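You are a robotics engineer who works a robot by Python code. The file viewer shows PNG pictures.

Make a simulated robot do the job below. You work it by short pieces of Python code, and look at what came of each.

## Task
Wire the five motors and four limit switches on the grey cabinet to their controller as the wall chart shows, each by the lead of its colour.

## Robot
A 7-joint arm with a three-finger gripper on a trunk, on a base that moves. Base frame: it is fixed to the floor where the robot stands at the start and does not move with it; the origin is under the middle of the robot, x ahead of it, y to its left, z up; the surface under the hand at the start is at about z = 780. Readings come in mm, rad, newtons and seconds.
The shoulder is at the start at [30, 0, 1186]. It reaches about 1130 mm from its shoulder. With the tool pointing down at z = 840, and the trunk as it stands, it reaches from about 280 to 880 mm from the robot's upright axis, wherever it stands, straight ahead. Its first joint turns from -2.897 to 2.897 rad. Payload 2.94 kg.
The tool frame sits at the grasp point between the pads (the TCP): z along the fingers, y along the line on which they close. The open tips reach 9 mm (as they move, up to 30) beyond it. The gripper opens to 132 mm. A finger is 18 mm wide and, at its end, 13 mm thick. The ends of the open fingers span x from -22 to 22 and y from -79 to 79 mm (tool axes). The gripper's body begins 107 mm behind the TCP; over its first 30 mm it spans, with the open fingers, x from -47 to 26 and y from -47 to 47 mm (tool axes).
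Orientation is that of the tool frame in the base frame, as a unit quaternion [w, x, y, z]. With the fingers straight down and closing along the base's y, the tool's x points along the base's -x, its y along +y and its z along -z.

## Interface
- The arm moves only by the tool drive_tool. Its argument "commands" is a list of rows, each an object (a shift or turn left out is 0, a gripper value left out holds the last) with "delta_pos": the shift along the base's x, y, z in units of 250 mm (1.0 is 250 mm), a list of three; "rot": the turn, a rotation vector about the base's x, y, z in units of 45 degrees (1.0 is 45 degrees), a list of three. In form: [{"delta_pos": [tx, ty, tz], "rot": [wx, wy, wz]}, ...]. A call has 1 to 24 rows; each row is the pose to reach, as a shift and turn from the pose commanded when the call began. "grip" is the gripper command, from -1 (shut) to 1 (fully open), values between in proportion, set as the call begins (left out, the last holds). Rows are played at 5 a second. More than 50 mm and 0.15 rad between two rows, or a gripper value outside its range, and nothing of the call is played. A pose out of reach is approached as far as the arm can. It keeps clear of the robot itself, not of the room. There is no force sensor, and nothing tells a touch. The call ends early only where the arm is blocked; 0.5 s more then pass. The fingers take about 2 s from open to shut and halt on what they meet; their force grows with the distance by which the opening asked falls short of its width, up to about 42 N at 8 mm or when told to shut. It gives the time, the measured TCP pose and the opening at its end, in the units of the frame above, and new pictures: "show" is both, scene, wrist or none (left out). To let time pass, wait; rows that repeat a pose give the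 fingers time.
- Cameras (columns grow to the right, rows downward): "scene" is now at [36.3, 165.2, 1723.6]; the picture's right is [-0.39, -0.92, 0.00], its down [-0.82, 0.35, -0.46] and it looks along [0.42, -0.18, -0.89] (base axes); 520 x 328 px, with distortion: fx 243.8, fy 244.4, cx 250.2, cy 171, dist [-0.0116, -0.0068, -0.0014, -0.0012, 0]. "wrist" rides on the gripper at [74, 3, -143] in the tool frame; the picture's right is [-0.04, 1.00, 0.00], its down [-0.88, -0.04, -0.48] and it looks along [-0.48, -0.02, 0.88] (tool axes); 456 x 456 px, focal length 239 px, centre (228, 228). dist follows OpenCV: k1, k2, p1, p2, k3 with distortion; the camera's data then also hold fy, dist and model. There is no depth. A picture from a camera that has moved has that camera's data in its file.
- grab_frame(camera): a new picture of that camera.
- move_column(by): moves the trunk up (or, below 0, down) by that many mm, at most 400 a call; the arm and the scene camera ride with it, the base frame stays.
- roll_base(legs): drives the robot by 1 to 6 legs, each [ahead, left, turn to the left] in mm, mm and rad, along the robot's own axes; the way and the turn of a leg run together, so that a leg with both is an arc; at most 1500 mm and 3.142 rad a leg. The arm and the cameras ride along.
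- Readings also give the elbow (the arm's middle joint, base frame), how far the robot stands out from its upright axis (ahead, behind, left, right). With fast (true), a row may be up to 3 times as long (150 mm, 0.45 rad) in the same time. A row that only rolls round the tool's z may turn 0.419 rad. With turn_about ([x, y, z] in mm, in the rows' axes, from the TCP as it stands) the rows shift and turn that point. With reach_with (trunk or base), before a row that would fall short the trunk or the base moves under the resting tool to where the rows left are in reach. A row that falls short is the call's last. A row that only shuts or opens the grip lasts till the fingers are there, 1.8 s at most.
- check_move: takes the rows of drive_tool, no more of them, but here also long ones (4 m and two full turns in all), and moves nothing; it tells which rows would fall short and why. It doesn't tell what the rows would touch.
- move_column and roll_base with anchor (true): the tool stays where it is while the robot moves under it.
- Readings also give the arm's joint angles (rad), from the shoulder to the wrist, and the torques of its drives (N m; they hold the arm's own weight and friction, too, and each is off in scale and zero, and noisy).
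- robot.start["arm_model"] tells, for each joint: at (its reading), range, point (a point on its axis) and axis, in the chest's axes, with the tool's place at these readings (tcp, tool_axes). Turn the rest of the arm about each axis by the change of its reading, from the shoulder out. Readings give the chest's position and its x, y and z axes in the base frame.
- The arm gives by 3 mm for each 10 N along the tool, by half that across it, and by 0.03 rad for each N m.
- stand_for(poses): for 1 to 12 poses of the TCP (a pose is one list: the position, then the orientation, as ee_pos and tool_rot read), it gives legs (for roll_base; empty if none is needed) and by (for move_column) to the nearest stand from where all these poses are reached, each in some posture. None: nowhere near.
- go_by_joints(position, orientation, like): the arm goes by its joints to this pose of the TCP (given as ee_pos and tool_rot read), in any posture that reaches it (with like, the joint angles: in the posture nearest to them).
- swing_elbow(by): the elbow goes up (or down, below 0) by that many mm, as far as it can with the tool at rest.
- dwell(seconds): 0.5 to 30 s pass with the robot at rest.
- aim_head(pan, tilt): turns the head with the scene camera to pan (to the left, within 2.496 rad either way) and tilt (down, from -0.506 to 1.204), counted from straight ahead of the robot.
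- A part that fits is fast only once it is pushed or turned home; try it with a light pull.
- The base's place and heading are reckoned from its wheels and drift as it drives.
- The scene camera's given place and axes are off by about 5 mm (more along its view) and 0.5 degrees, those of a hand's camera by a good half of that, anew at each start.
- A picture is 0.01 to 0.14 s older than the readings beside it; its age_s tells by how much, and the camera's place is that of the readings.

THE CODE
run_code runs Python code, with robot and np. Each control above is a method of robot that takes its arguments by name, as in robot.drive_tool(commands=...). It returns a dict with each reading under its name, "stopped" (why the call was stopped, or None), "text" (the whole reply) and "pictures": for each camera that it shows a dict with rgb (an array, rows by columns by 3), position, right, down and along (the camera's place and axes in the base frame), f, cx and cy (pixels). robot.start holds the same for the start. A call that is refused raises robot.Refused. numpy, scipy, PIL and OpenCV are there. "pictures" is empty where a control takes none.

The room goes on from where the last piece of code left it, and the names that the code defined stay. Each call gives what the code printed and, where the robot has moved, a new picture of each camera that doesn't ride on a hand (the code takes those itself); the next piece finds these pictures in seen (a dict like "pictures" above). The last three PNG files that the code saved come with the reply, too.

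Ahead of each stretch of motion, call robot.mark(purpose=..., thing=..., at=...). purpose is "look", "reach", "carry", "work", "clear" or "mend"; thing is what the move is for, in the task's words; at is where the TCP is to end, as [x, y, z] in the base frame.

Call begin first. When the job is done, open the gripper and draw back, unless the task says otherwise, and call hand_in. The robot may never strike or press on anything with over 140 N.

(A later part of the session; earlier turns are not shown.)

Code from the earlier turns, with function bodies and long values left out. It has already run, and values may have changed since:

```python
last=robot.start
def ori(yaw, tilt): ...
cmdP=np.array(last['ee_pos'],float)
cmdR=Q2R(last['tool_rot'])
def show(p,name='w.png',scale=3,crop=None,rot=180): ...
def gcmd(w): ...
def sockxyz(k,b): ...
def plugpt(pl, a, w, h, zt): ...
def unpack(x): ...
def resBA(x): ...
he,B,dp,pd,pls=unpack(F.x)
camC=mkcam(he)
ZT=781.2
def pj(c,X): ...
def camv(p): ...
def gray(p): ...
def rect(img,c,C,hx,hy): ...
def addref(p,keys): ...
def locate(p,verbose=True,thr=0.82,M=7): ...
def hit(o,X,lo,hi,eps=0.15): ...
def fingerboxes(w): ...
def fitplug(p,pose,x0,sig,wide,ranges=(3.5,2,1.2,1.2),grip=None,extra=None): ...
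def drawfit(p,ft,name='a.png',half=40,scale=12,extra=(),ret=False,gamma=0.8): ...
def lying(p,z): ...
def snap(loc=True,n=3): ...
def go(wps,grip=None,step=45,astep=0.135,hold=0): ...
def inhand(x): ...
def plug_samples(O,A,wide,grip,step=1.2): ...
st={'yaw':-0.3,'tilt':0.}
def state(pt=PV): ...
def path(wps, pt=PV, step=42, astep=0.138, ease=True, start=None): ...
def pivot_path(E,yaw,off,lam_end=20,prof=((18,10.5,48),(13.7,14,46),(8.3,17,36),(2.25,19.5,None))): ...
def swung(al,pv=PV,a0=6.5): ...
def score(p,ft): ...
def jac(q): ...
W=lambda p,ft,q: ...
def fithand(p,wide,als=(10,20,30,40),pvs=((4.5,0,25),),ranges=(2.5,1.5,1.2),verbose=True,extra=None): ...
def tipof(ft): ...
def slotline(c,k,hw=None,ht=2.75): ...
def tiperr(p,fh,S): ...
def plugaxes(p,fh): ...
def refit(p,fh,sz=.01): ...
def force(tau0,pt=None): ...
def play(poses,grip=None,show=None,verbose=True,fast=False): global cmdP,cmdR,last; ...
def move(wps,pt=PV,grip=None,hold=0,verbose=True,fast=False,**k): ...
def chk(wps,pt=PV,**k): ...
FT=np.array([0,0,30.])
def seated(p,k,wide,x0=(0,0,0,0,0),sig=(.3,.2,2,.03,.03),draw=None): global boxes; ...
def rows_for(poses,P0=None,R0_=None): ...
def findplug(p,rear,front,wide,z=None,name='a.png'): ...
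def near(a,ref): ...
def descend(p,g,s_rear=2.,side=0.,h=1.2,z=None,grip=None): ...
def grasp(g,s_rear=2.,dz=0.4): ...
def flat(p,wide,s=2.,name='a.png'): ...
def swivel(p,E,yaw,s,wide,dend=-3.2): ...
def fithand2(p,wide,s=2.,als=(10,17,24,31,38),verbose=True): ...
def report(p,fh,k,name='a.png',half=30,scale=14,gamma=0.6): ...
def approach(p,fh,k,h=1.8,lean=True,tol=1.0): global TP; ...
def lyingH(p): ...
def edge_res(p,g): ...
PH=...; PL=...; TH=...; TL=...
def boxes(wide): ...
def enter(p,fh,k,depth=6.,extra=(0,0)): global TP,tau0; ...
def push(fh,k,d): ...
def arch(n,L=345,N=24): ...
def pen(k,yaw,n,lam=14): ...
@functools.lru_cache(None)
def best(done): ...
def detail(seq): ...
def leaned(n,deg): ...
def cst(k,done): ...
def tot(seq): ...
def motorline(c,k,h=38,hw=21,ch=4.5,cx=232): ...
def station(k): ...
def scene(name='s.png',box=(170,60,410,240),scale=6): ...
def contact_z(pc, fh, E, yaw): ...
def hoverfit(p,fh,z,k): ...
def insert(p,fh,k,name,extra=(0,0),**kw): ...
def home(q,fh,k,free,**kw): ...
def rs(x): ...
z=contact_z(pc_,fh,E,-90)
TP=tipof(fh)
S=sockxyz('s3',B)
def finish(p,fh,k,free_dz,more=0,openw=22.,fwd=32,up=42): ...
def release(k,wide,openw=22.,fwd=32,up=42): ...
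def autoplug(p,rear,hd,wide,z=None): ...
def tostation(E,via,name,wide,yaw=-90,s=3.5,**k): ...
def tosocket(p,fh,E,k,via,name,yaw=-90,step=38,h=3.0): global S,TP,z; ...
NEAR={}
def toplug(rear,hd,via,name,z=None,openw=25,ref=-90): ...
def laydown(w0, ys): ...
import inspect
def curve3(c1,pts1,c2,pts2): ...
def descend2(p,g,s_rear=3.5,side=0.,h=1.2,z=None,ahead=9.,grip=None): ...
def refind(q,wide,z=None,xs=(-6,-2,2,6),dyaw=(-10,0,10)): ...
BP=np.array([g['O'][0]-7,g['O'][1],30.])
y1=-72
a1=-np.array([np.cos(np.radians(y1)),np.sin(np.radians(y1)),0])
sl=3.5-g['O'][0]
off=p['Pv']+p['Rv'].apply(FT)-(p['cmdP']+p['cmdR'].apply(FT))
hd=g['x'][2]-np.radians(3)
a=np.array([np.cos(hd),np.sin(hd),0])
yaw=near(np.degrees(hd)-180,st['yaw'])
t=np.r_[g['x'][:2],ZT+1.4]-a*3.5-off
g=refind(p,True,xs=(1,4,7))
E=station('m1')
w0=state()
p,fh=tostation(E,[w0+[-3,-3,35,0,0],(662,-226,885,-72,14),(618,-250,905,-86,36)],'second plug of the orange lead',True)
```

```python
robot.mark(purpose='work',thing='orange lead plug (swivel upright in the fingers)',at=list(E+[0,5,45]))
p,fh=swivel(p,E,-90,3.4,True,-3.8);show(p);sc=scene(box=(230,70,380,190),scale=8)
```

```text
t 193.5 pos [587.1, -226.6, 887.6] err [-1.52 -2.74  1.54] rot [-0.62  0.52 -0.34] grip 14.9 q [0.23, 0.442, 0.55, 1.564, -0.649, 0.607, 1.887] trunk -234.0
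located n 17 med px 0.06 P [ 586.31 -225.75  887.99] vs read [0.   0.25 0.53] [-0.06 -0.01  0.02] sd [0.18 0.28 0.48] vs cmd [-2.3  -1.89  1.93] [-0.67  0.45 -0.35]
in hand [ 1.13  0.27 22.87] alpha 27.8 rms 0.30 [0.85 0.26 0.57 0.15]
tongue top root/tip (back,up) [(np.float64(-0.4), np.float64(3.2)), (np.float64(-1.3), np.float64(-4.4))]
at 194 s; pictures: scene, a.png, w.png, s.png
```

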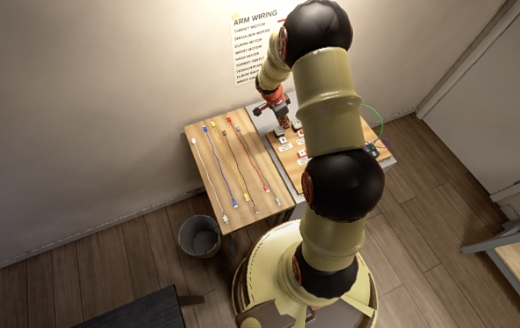

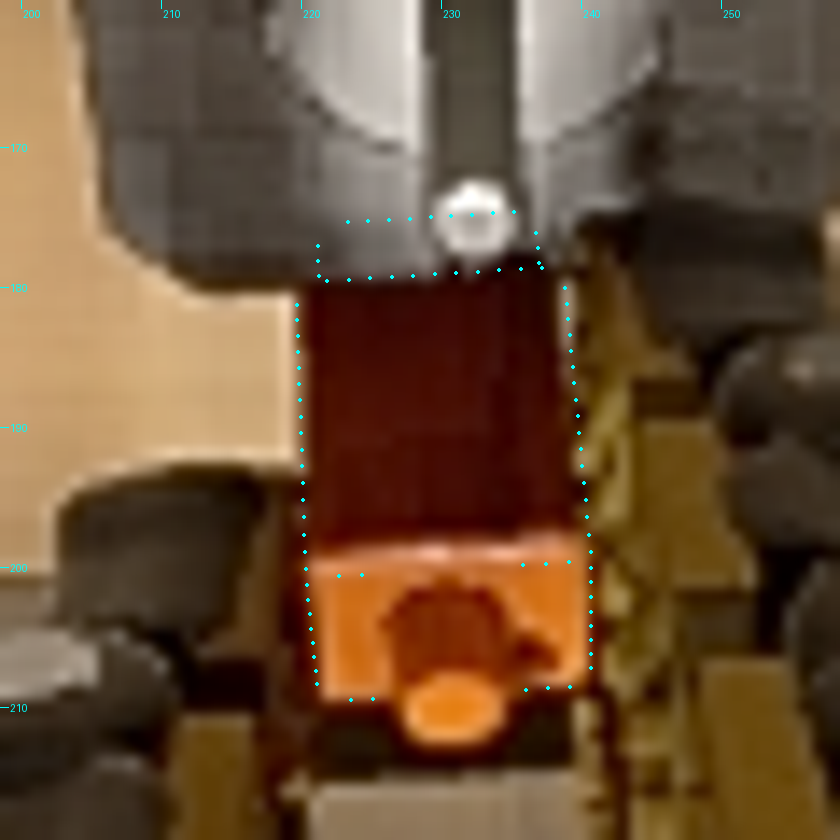

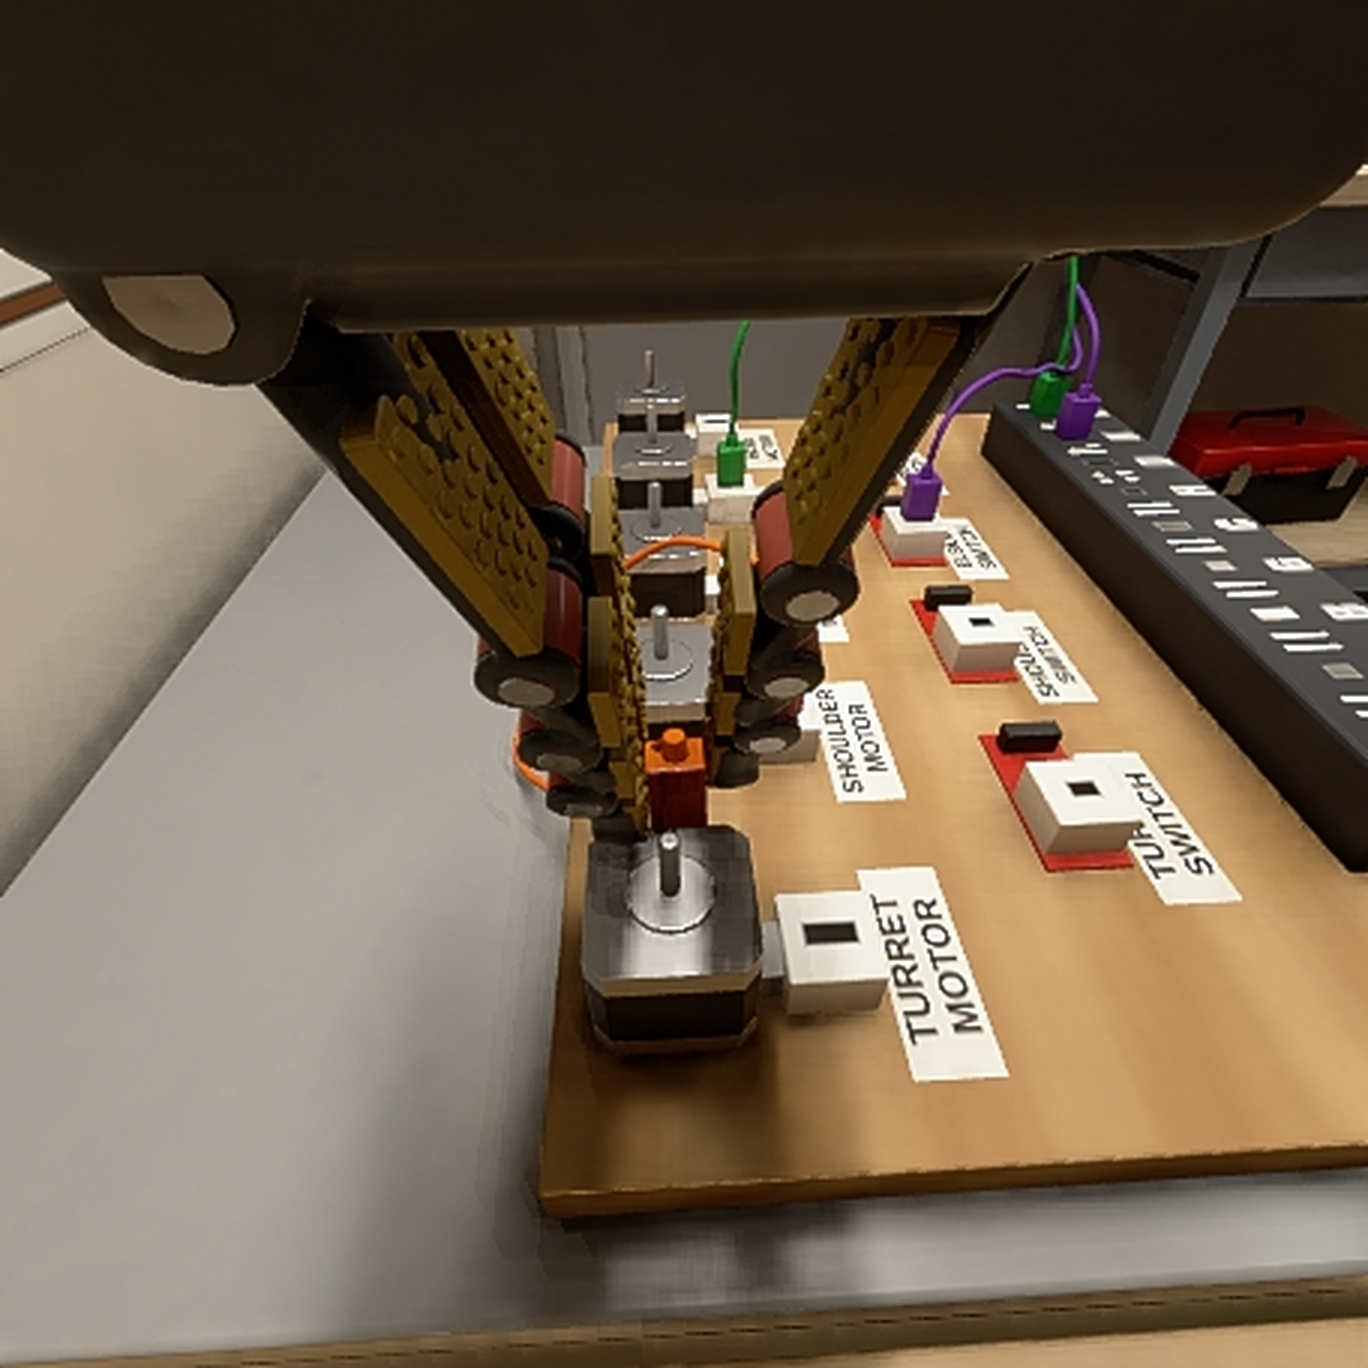

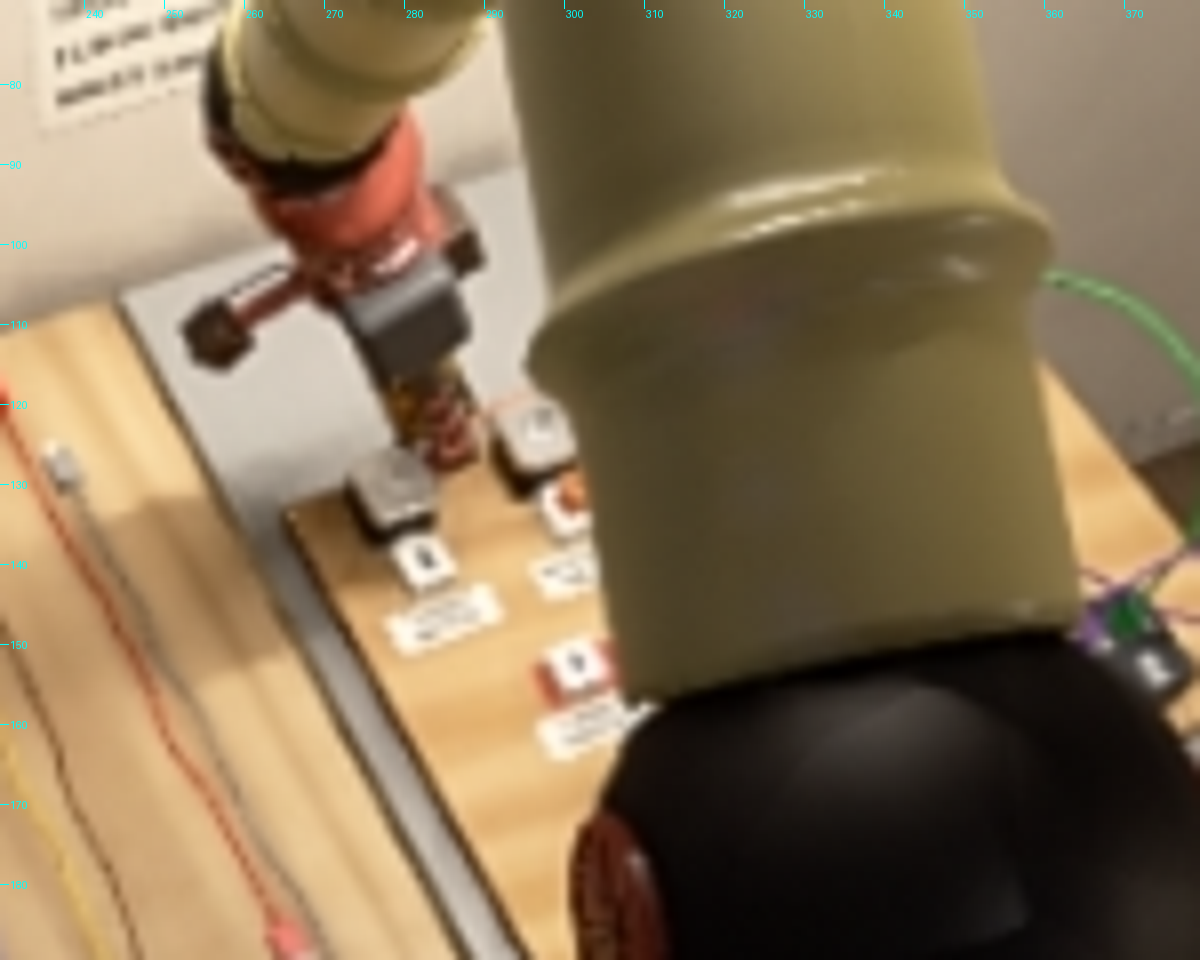

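```python
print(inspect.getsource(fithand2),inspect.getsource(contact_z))
for al in (14,18,22):
  for x_ in (2,3):
    g_=fitplug(p,inhand,[x_,.3,22.5,np.radians(al),0,0],np.array([1.2,1,.6,.08,.015,.02]),True,grip=15,ranges=(1.3,1.2,1.))
    print(al,x_,g_['x'][:3],'%.1f'%np.degrees(g_['x'][3]),'%.2f'%g_['rms'],np.round(score(p,g_),2),'%.2f'%contact_z(p,g_,E,-90))
```

```text
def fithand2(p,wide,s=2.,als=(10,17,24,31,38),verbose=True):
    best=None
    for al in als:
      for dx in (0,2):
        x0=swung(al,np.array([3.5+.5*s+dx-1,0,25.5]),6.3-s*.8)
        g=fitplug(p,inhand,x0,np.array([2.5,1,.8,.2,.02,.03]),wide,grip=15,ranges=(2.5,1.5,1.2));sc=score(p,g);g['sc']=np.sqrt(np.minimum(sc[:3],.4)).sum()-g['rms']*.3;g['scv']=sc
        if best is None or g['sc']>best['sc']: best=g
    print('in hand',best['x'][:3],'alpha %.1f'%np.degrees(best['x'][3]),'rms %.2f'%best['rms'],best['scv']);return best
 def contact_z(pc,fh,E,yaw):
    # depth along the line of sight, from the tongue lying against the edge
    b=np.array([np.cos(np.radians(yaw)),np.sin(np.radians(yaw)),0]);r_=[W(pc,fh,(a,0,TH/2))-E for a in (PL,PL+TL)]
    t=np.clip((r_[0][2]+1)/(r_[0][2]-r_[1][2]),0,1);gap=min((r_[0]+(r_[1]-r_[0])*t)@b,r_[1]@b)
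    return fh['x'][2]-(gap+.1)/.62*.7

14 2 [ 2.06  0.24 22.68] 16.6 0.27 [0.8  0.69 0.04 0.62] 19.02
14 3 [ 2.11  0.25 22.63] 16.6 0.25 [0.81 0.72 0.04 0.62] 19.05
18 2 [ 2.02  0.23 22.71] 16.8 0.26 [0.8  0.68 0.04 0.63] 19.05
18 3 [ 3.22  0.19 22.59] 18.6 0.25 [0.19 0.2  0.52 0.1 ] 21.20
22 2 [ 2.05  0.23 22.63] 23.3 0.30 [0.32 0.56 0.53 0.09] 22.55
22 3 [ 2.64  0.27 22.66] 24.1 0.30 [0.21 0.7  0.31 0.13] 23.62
at 194 s; pictures: none, as the robot has not moved
```

```python
def tosocket(p,fh,E,k,via,name,yaw=-90,step=38,h=3.0,zf=None,**kw):
    global TP,z,S
    z=zf if zf else float(np.clip(.35*contact_z(p,fh,E,st['yaw'])+.65*fh['x'][2],21,24));TP=tipof(fh);lam=np.degrees(fh['x'][3]);S=sockxyz(k,B);assert 8<lam<28,lam
    w0=state(TP);b=np.array([np.cos(np.radians(st['yaw'])),np.sin(np.radians(st['yaw'])),0]);lam-=1
    wp=[w0+np.r_[b*6+[0,0,12],0,0]]+[list(v[:3])+[v[3] if len(v)>3 else yaw,v[4] if len(v)>4 else lam] for v in via]+[(S[0]+1,S[1],S[2]+24,yaw+.1,lam),(S[0]+1,S[1],S[2]+h,yaw+.1,lam)]
    if not chk(wp,TP): return None,fh
    robot.mark(purpose='carry',thing=name,at=list(S-ori(yaw,lam).apply(TP)))
    move(wp,pt=TP,step=step,**kw);q=snap();show(q);return q,hoverfit(q,fh,z,k)
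fh=fitplug(p,inhand,[2,.3,22.3,np.radians(18.5),0,0],np.array([1.2,1,.3,.02,.015,.02]),True,grip=15,ranges=(1.3,1.2,1.));print(fh['x'])
p,fh=tosocket(p,fh,E,'D',[(588,-245,930),(570,-255,1030),(495,-275,1050),(410,-345,1010),(358,-425,925)],'second orange plug to port D',zf=22.2)
sc=scene(box=(250,70,400,200),scale=8)
```

```text
[ 2.11  0.26 22.34  0.32 -0.01  0.  ]
16 rows: every row is in reach
t 198.3 pos [355.7, -452.0, 892.5] err [-2.3  -0.23  0.75] rot [ 0.03  0.24 -0.14] grip 14.9 q [0.852, 0.262, 0.651, 1.737, -0.656, 0.326, 1.326] trunk -234.0
located n 13 med px 0.07 P [ 356.7  -452.04  893.68] vs read [ 0.32 -0.57  0.88] [-0.06  0.01 -0.01] sd [0.11 0.12 0.23] vs cmd [-1.3  -0.27  1.93] [ 0.    0.21 -0.11]
[(16.4, 2.0, 1.59), (16.7, 1.9, 1.66), (16.7, 1.9, 1.67), (23.0, 2.0, 1.79), (24.6, 1.5, 1.83)] -> [ 1.51  0.23 22.2 ] 24.6
D tip err [-0.98  2.46  5.49] axis tilt [-1.37  7.34] yaw -0.1
at 198 s; pictures: scene, w.png, a.png, s.png
```

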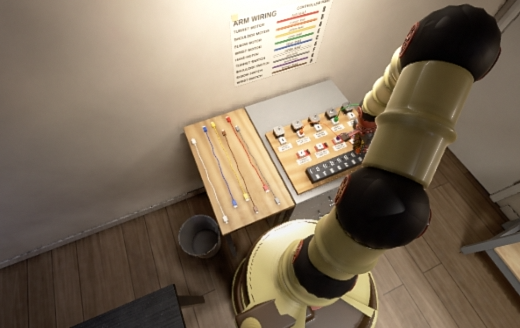

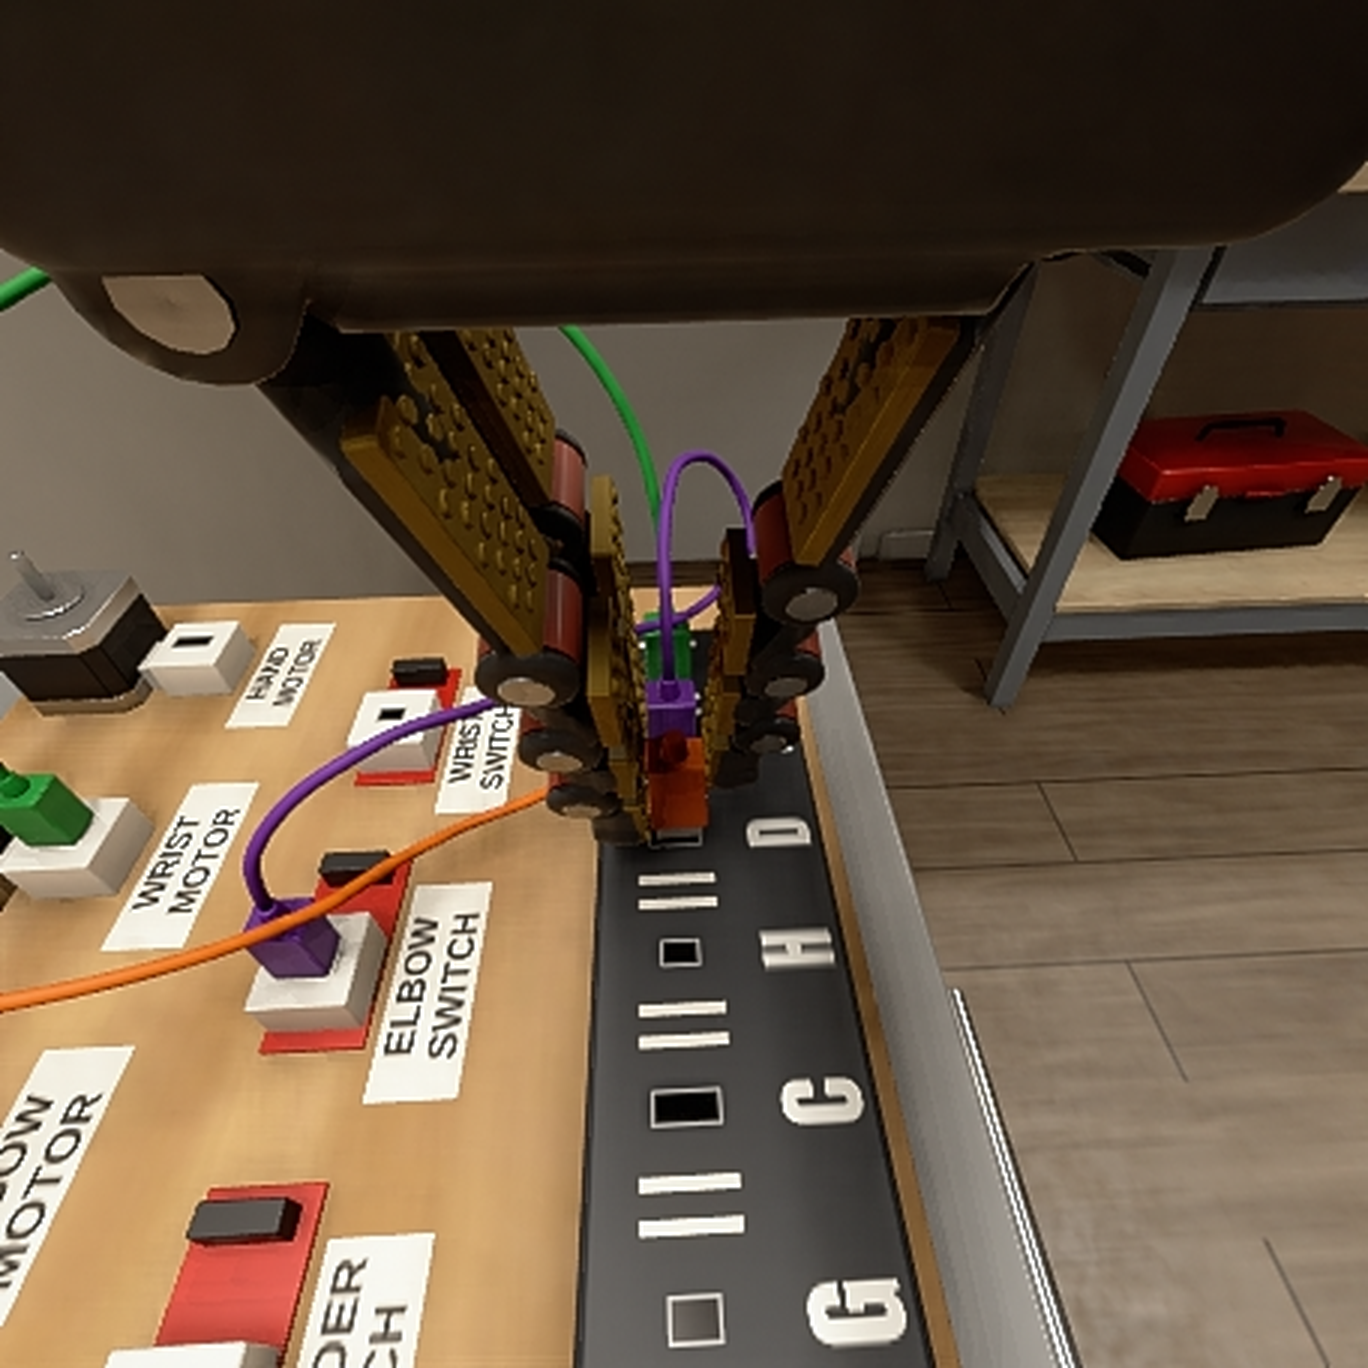

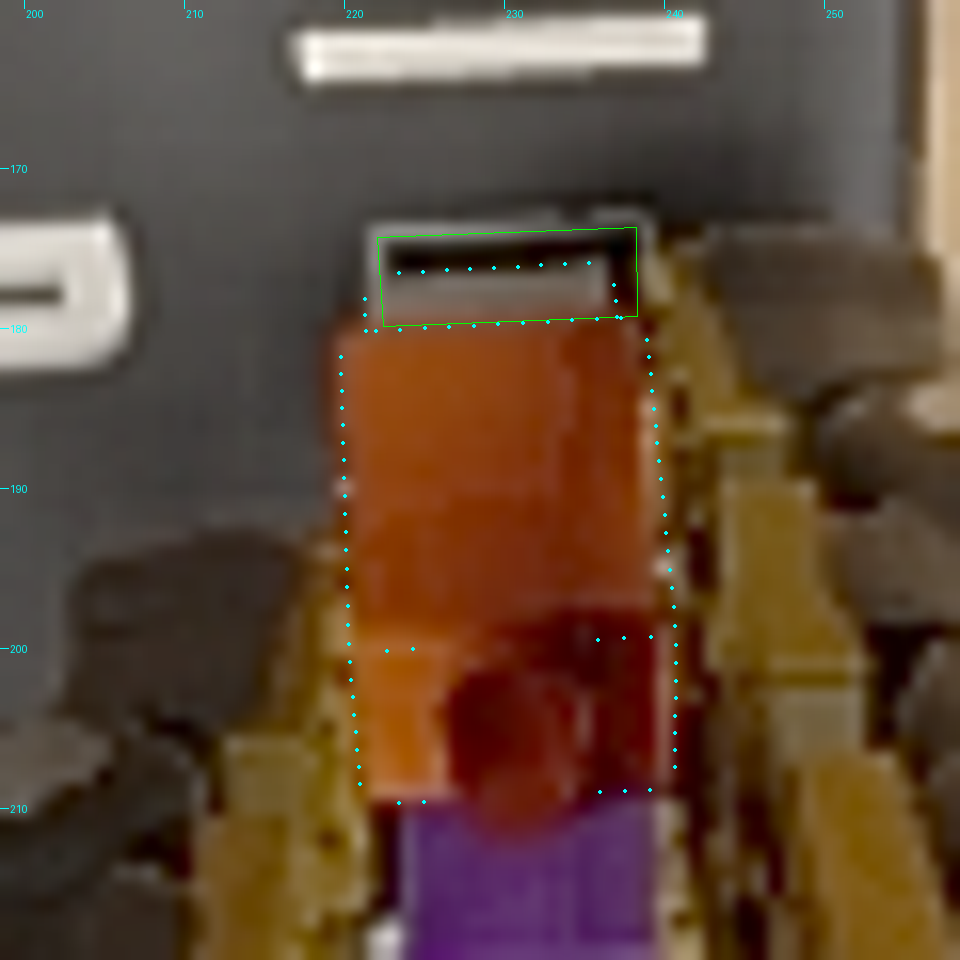

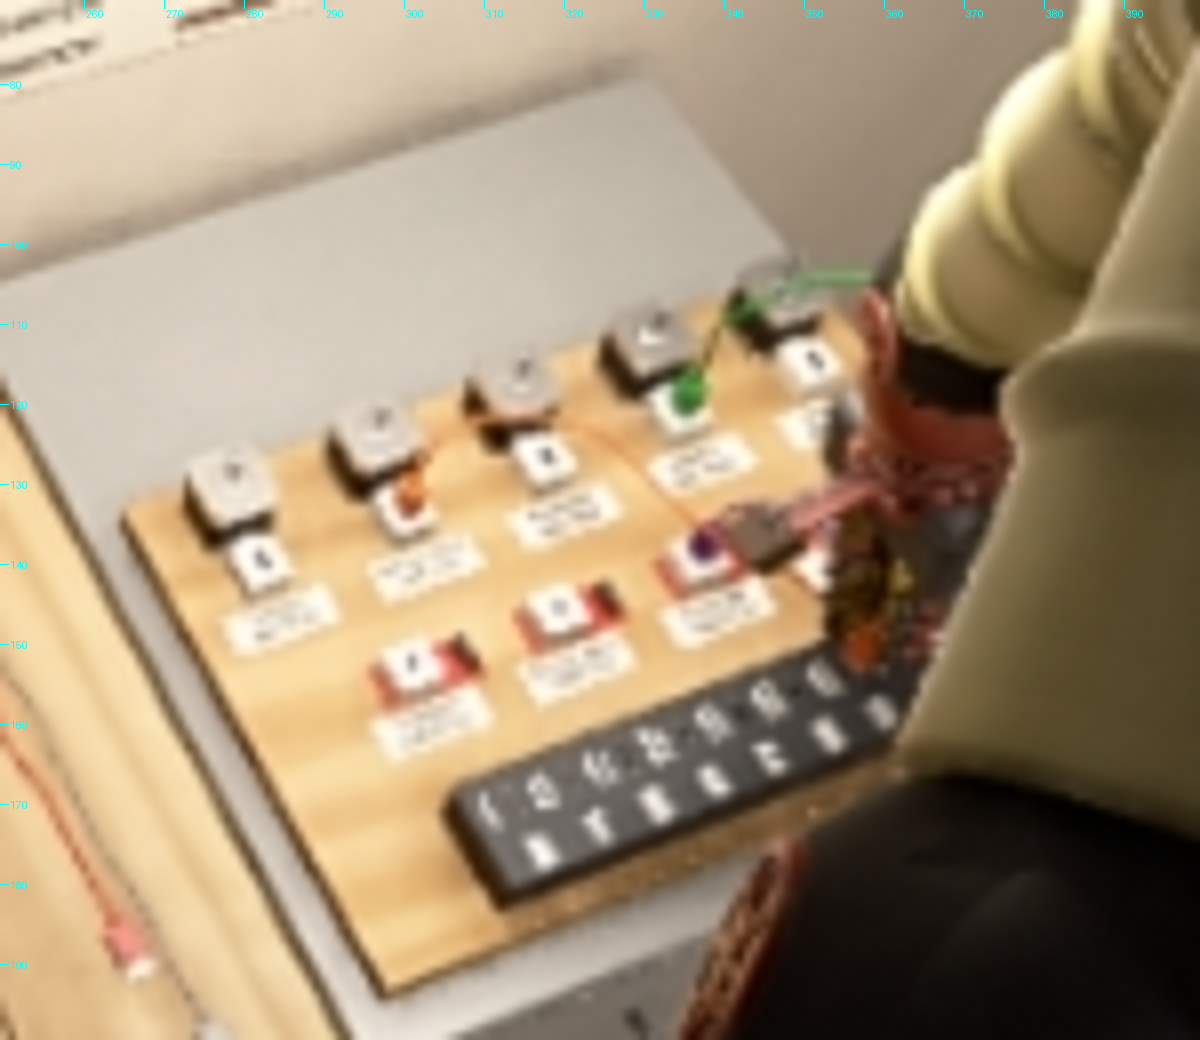

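```python
def prof(p,u0,u1,v0=170,v1=214):
    a=p['rgb'][v0:v1,u0:u1+1].astype(float).mean(1)
    for v in range(v0,v1): print(v,np.round(a[v-v0]).astype(int),end=' | ')
    print()
prof(p,223,225)
def edgesv(x,u=224):
    O,A=inhand(x);out=[]
    for a,h in((PL+TL,TH/2),(PL,PH/2),(0,PH/2),(0,-PH/2)):
        uv=pj(camC,np.array([[a,-5,h],[a,5,h]])@A.T+O);out.append(uv[0,1]+(uv[1,1]-uv[0,1])*(u-uv[0,0])/(uv[1,0]-uv[0,0]))
    return np.array(out)
for x in ([1.51,.23,22.2,np.radians(24.6),0,0],[2.2,.23,22.2,np.radians(21),0,0],[2.2,.23,22.2,np.radians(23),0,0]): print(edgesv(x))
```

```text
170 [38 35 33] | 171 [35 33 31] | 172 [30 27 25] | 173 [28 25 22] | 174 [97 95 92] | 175 [18 15 11] | 176 [7 4 2] | 177 [48 41 34] | 178 [71 59 50] | 179 [83 58 45] | 180 [85 38 18] | 181 [99 34  7] | 182 [104  33   3] | 183 [105  33   3] | 184 [104  32   3] | 185 [103  31   3] | 186 [101  30   2] | 187 [101  30   3] | 188 [98 28  2] | 189 [96 25  1] | 190 [98 27  3] | 191 [97 27  4] | 192 [91 22  0] | 193 [88 21  1] | 194 [86 20  1] | 195 [85 20  1] | 196 [83 18  1] | 197 [82 18  0] | 198 [87 20  0] | 199 [105  33   2] | 200 [124  49  12] | 201 [117  38   0] | 202 [118  40   2] | 203 [122  43   6] | 204 [118  41   4] | 205 [119  42   4] | 206 [122  43   3] | 207 [127  46   4] | 208 [128  48  11] | 209 [127  61  40] | 210 [54  9 15] | 211 [37 11 30] | 212 [35 14 37] | 213 [35 15 38] | 
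[176.28 179.61 200.03 209.92]
[177.15 179.84 198.8  209.42]
[176.19 179.22 198.99 209.24]
at 198 s; pictures: none, as the robot has not moved
```

```python
def setfh(fh,x):
    f=dict(fh);f['x']=np.array(x,float);f['O'],f['A']=inhand(f['x']);return f
fh=setfh(fh,[2.2,.23,22.2,np.radians(21.7),fh['x'][4],fh['x'][5]]);report(p,fh,'D',scale=16)
p=approach(p,fh,'D',h=1.7);report(p,fh,'D',scale=16);prof(p,223,225)
```

```text
D tip err [-0.99  1.67  5.14] axis tilt [-1.37  4.51] yaw -0.2
t 199.3 pos [358.1, -449.3, 888.6] err [-0.87  0.11  0.61] rot [ 0.18  0.17 -0.05] grip 14.9 q [0.82, 0.164, 0.82, 1.669, -0.908, 0.326, 1.593] trunk -240.0
located n 13 med px 0.09 P [ 357.92 -449.75  889.87] vs read [ 0.42 -0.92  0.71] [-0.03 -0.   -0.02] sd [0.11 0.11 0.24] vs cmd [-1.05 -0.34  1.88] [ 0.08  0.16 -0.11]
D tip err [0.29 0.01 1.64] axis tilt [-1.32  0.08] yaw -0.3
170 [27 25 23] | 171 [26 23 22] | 172 [23 21 19] | 173 [17 15 13] | 174 [25 22 19] | 175 [68 64 61] | 176 [9 5 2] | 177 [16 10  5] | 178 [49 39 30] | 179 [60 40 29] | 180 [57 19  7] | 181 [68 15  2] | 182 [75 15  2] | 183 [77 15  1] | 184 [78 16  1] | 185 [79 17  1] | 186 [81 18  1] | 187 [83 19  2] | 188 [83 18  2] | 189 [81 17  0] | 190 [83 19  3] | 191 [83 21  4] | 192 [76 15  1] | 193 [73 14  1] | 194 [72 13  1] | 195 [71 12  0] | 196 [71 12  1] | 197 [70 11  1] | 198 [72 10  0] | 199 [94 27  2] | 200 [125  53  19] | 201 [117  40   3] | 202 [120  42   4] | 203 [122  46   7] | 204 [121  45   5] | 205 [123  46   5] | 206 [127  48   5] | 207 [133  52   6] | 208 [133  52  13] | 209 [134  64  47] | 210 [65 16 31] | 211 [51 16 50] | 212 [48 18 56] | 213 [50 21 59] |
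at 199 s; pictures: scene, a.png
```

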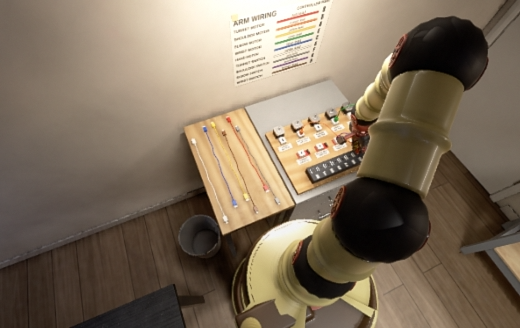

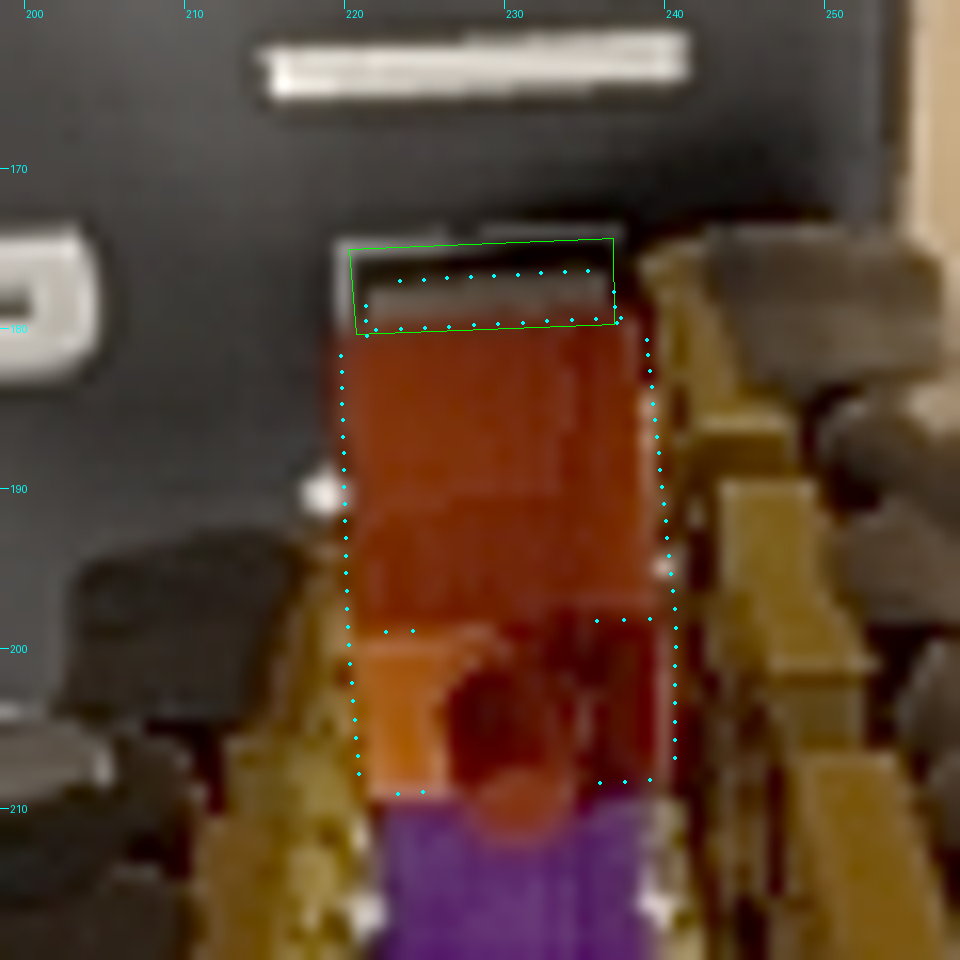

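```python
release0=release
def release(k,wide,openw=22.,fwd=32,up=42):
    if fwd is not None: return release0(k,wide,openw,fwd,up)
    ax=-cmdR.apply([0,0,1.])
    robot.mark(purpose='clear',thing='seated plug and its cable',at=list(cmdP+ax*up))
    sx=0
    if k[0]=='m': sx=-1.2;openw=19.5
    move([state(FT)+[sx,0,-.5,0,0]],pt=FT,grip=gcmd(openw),hold=2,verbose=False)
    w0=state(FT);move([w0+np.r_[ax*up,0,0]],pt=FT,step=14)
    q=snap();seated(q,k,wide,draw='b.png');show(q);return q
def home(q,fh,k,free,**kw):
    e=tiperr(q,fh,sockxyz(k,B));dz=(q['Pv']-q['cmdP'])[2]-free
    q=push(fh,k,[0,0,-(TL+e[2])-(9.5-dz)]);e=tiperr(q,fh,sockxyz(k,B))
    if e[2]>-6.4: print('SHORT');return q,False
    q=finish(q,fh,k,free,more=0,**kw);return q,last['grip_width']>17
p,ok=insert(p,fh,'D','second orange plug into port D',extra=(0.1,0.3),fwd=None,up=42);print(ok)
```

```text
located n 12 med px 0.10 P [ 358.08 -449.24  886.22] vs read [ 0.78 -0.95  0.55] [-0.06 -0.02 -0.  ] sd [0.1  0.11 0.24] vs cmd [-0.71 -0.12  6.38] [-0.42  0.18 -0.14]
D tip err [ 0.42  0.07 -1.95] axis tilt [-1.34 -0.42] yaw -0.3
F [-1.21 -1.44  9.17]
located n 12 med px 0.09 P [ 358.04 -449.02  880.97] vs read [-0.02 -0.53  0.31] [-0.03  0.07 -0.06] sd [0.1  0.11 0.24] vs cmd [-0.75  0.1  11.85] [-0.62  0.1  -0.22]
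D tip err [ 0.44  0.12 -7.18] axis tilt [-1.26 -0.62] yaw -0.4
F [-3.35 -0.17 20.68]
located n 12 med px 0.08 P [ 358.11 -449.33  881.27] vs read [0.54 0.   1.29] [-0.15 -0.14 -0.02] sd [0.1  0.11 0.24] vs cmd [-0.68 -0.21  0.68] [-0.12  0.2  -0.15]
D tip err [ 0.43  0.25 -6.94] axis tilt [-1.36 -0.11] yaw -0.3
F [-0.59 -2.27 -3.21]
t 205.3 pos [357.8, -432.9, 922.3] err [-0.96  0.69  3.19] rot [ 0.02  0.33 -0.08] grip 22.0 q [0.796, 0.105, 0.771, 1.737, -0.827, 0.363, 1.532] trunk -240.0
located n 15 med px 0.08 P [ 358.63 -433.91  922.32] vs read [ 0.83 -0.92  0.1 ] [-0.04  0.01 -0.03] sd [0.15 0.15 0.23] vs cmd [-0.13 -0.32  3.2 ] [ 0.02  0.29 -0.16]
D seat offset [ 0.2   0.02 -0.3 ] tilt [0.01 1.11] sd [0.17 0.2  0.47] rms 0.15
True
at 205 s; pictures: scene, a.png, b.png, w.png
```

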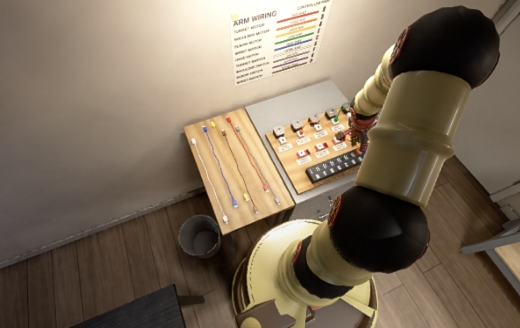

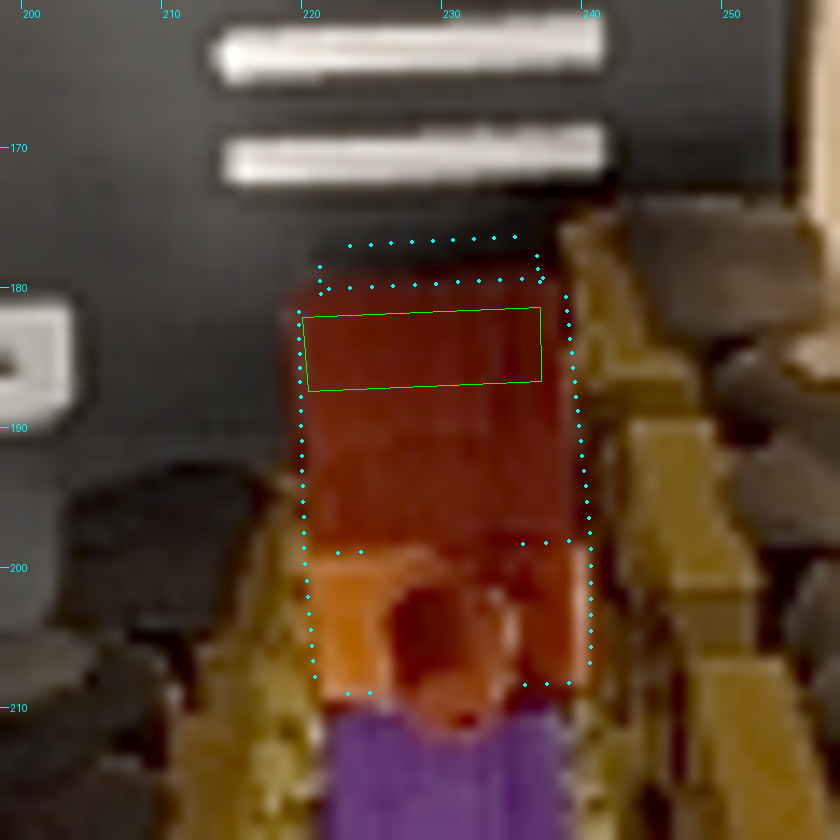

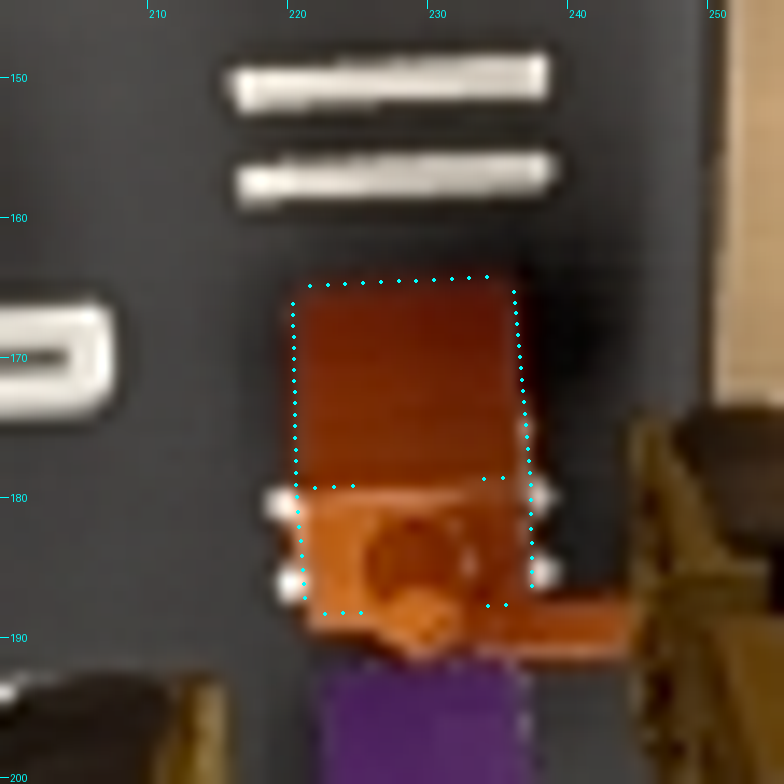

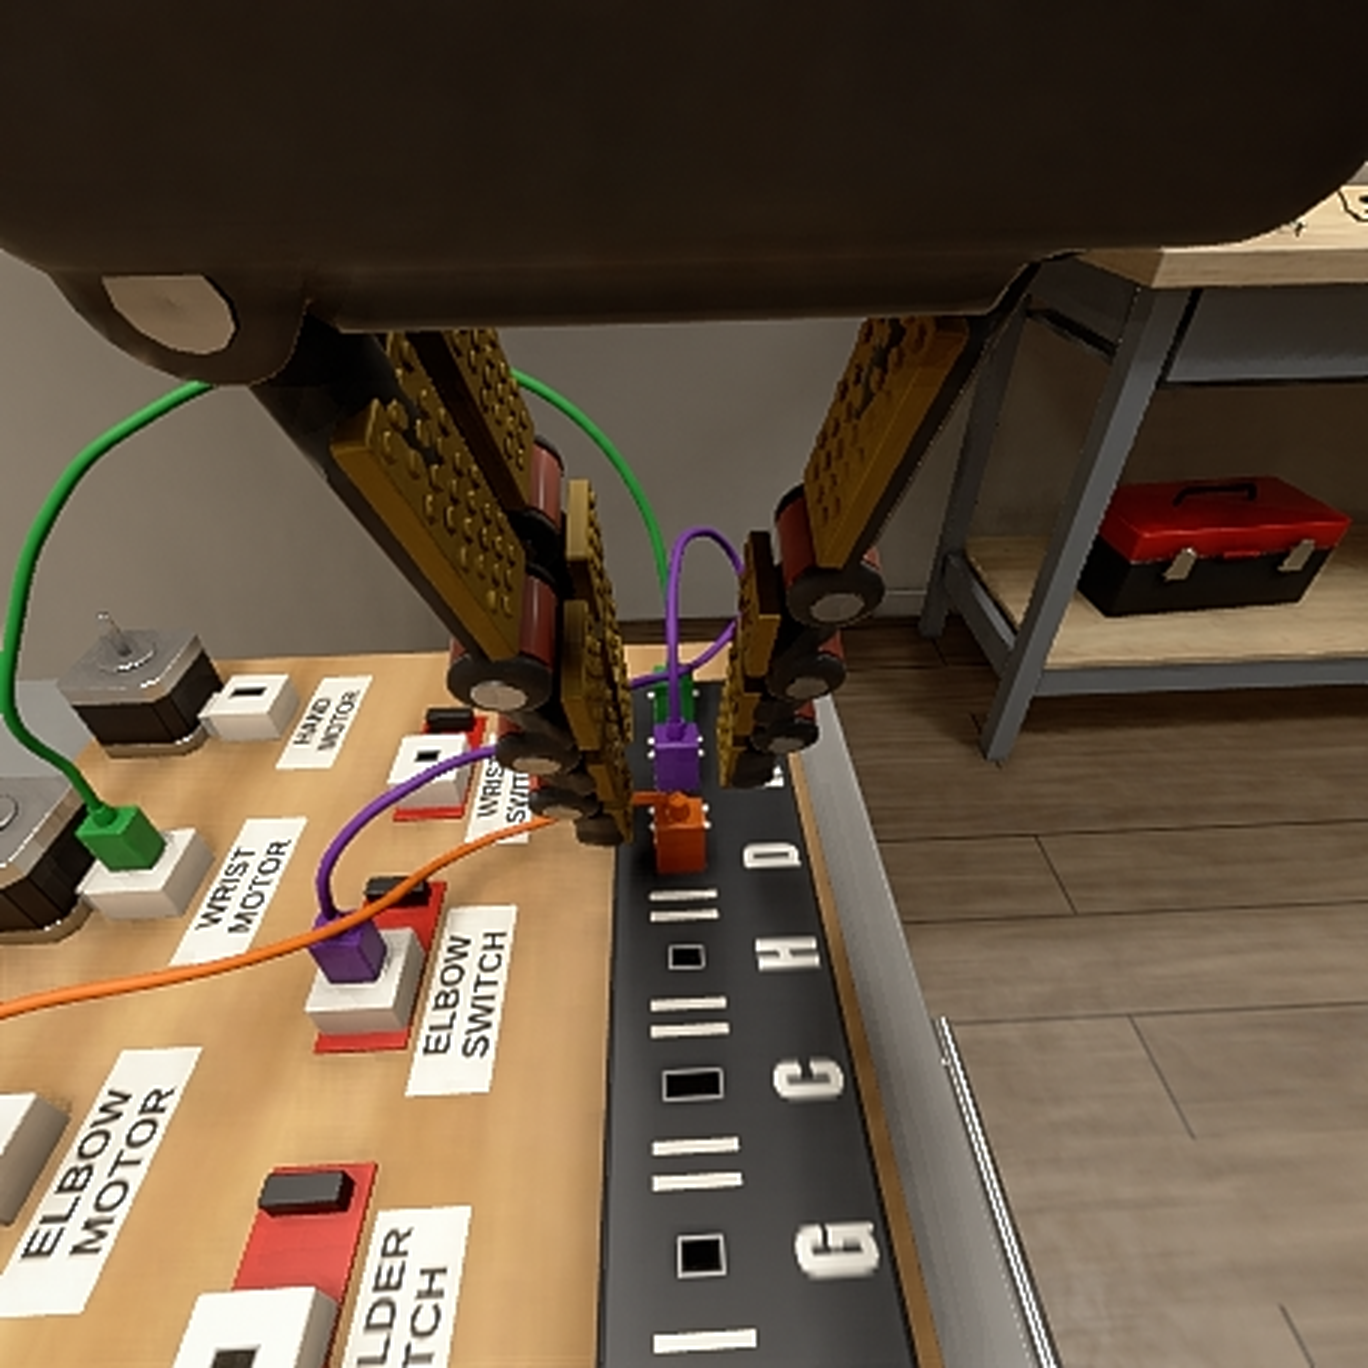

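```python
pD=p;w0=state(FT);print(w0)
p=toplug(NEAR['brown'][:2],180,[(w0[0],w0[1]+70,w0[2]+8,-84,18),(350,-170,890,-45,6),(325,0,850,-4,0)],'near plug of the brown lead')
g=autoplug(p,NEAR['brown'][:2],180,False);sc=scene(box=(255,75,405,205),scale=9)
```

```text
[ 358.78 -444.68  891.24  -89.9    21.7 ]
15 rows: every row is in reach
t 209.4 pos [329.2, 21.5, 844.0] err [-1.14 -0.06  0.8 ] rot [-0.11 -0.11 -0.11] grip 24.8 q [-0.073, 0.197, 0.56, 2.318, -0.017, 0.059, 0.094] trunk -240.0
located n 2 med px 0.07 P [329.08  21.98 844.86] vs read [-0.04 -0.16  0.25] [-0.01 -0.01 -0.01] sd [1.15 1.05 0.97] vs cmd [-1.26  0.43  1.66] [-0.12 -0.12 -0.14]
plug rear [325.01  21.4 ] heading 178.3 dz -0.1 rms 0.31 92
at 209 s; pictures: scene, w.png, a.png, s.png
```

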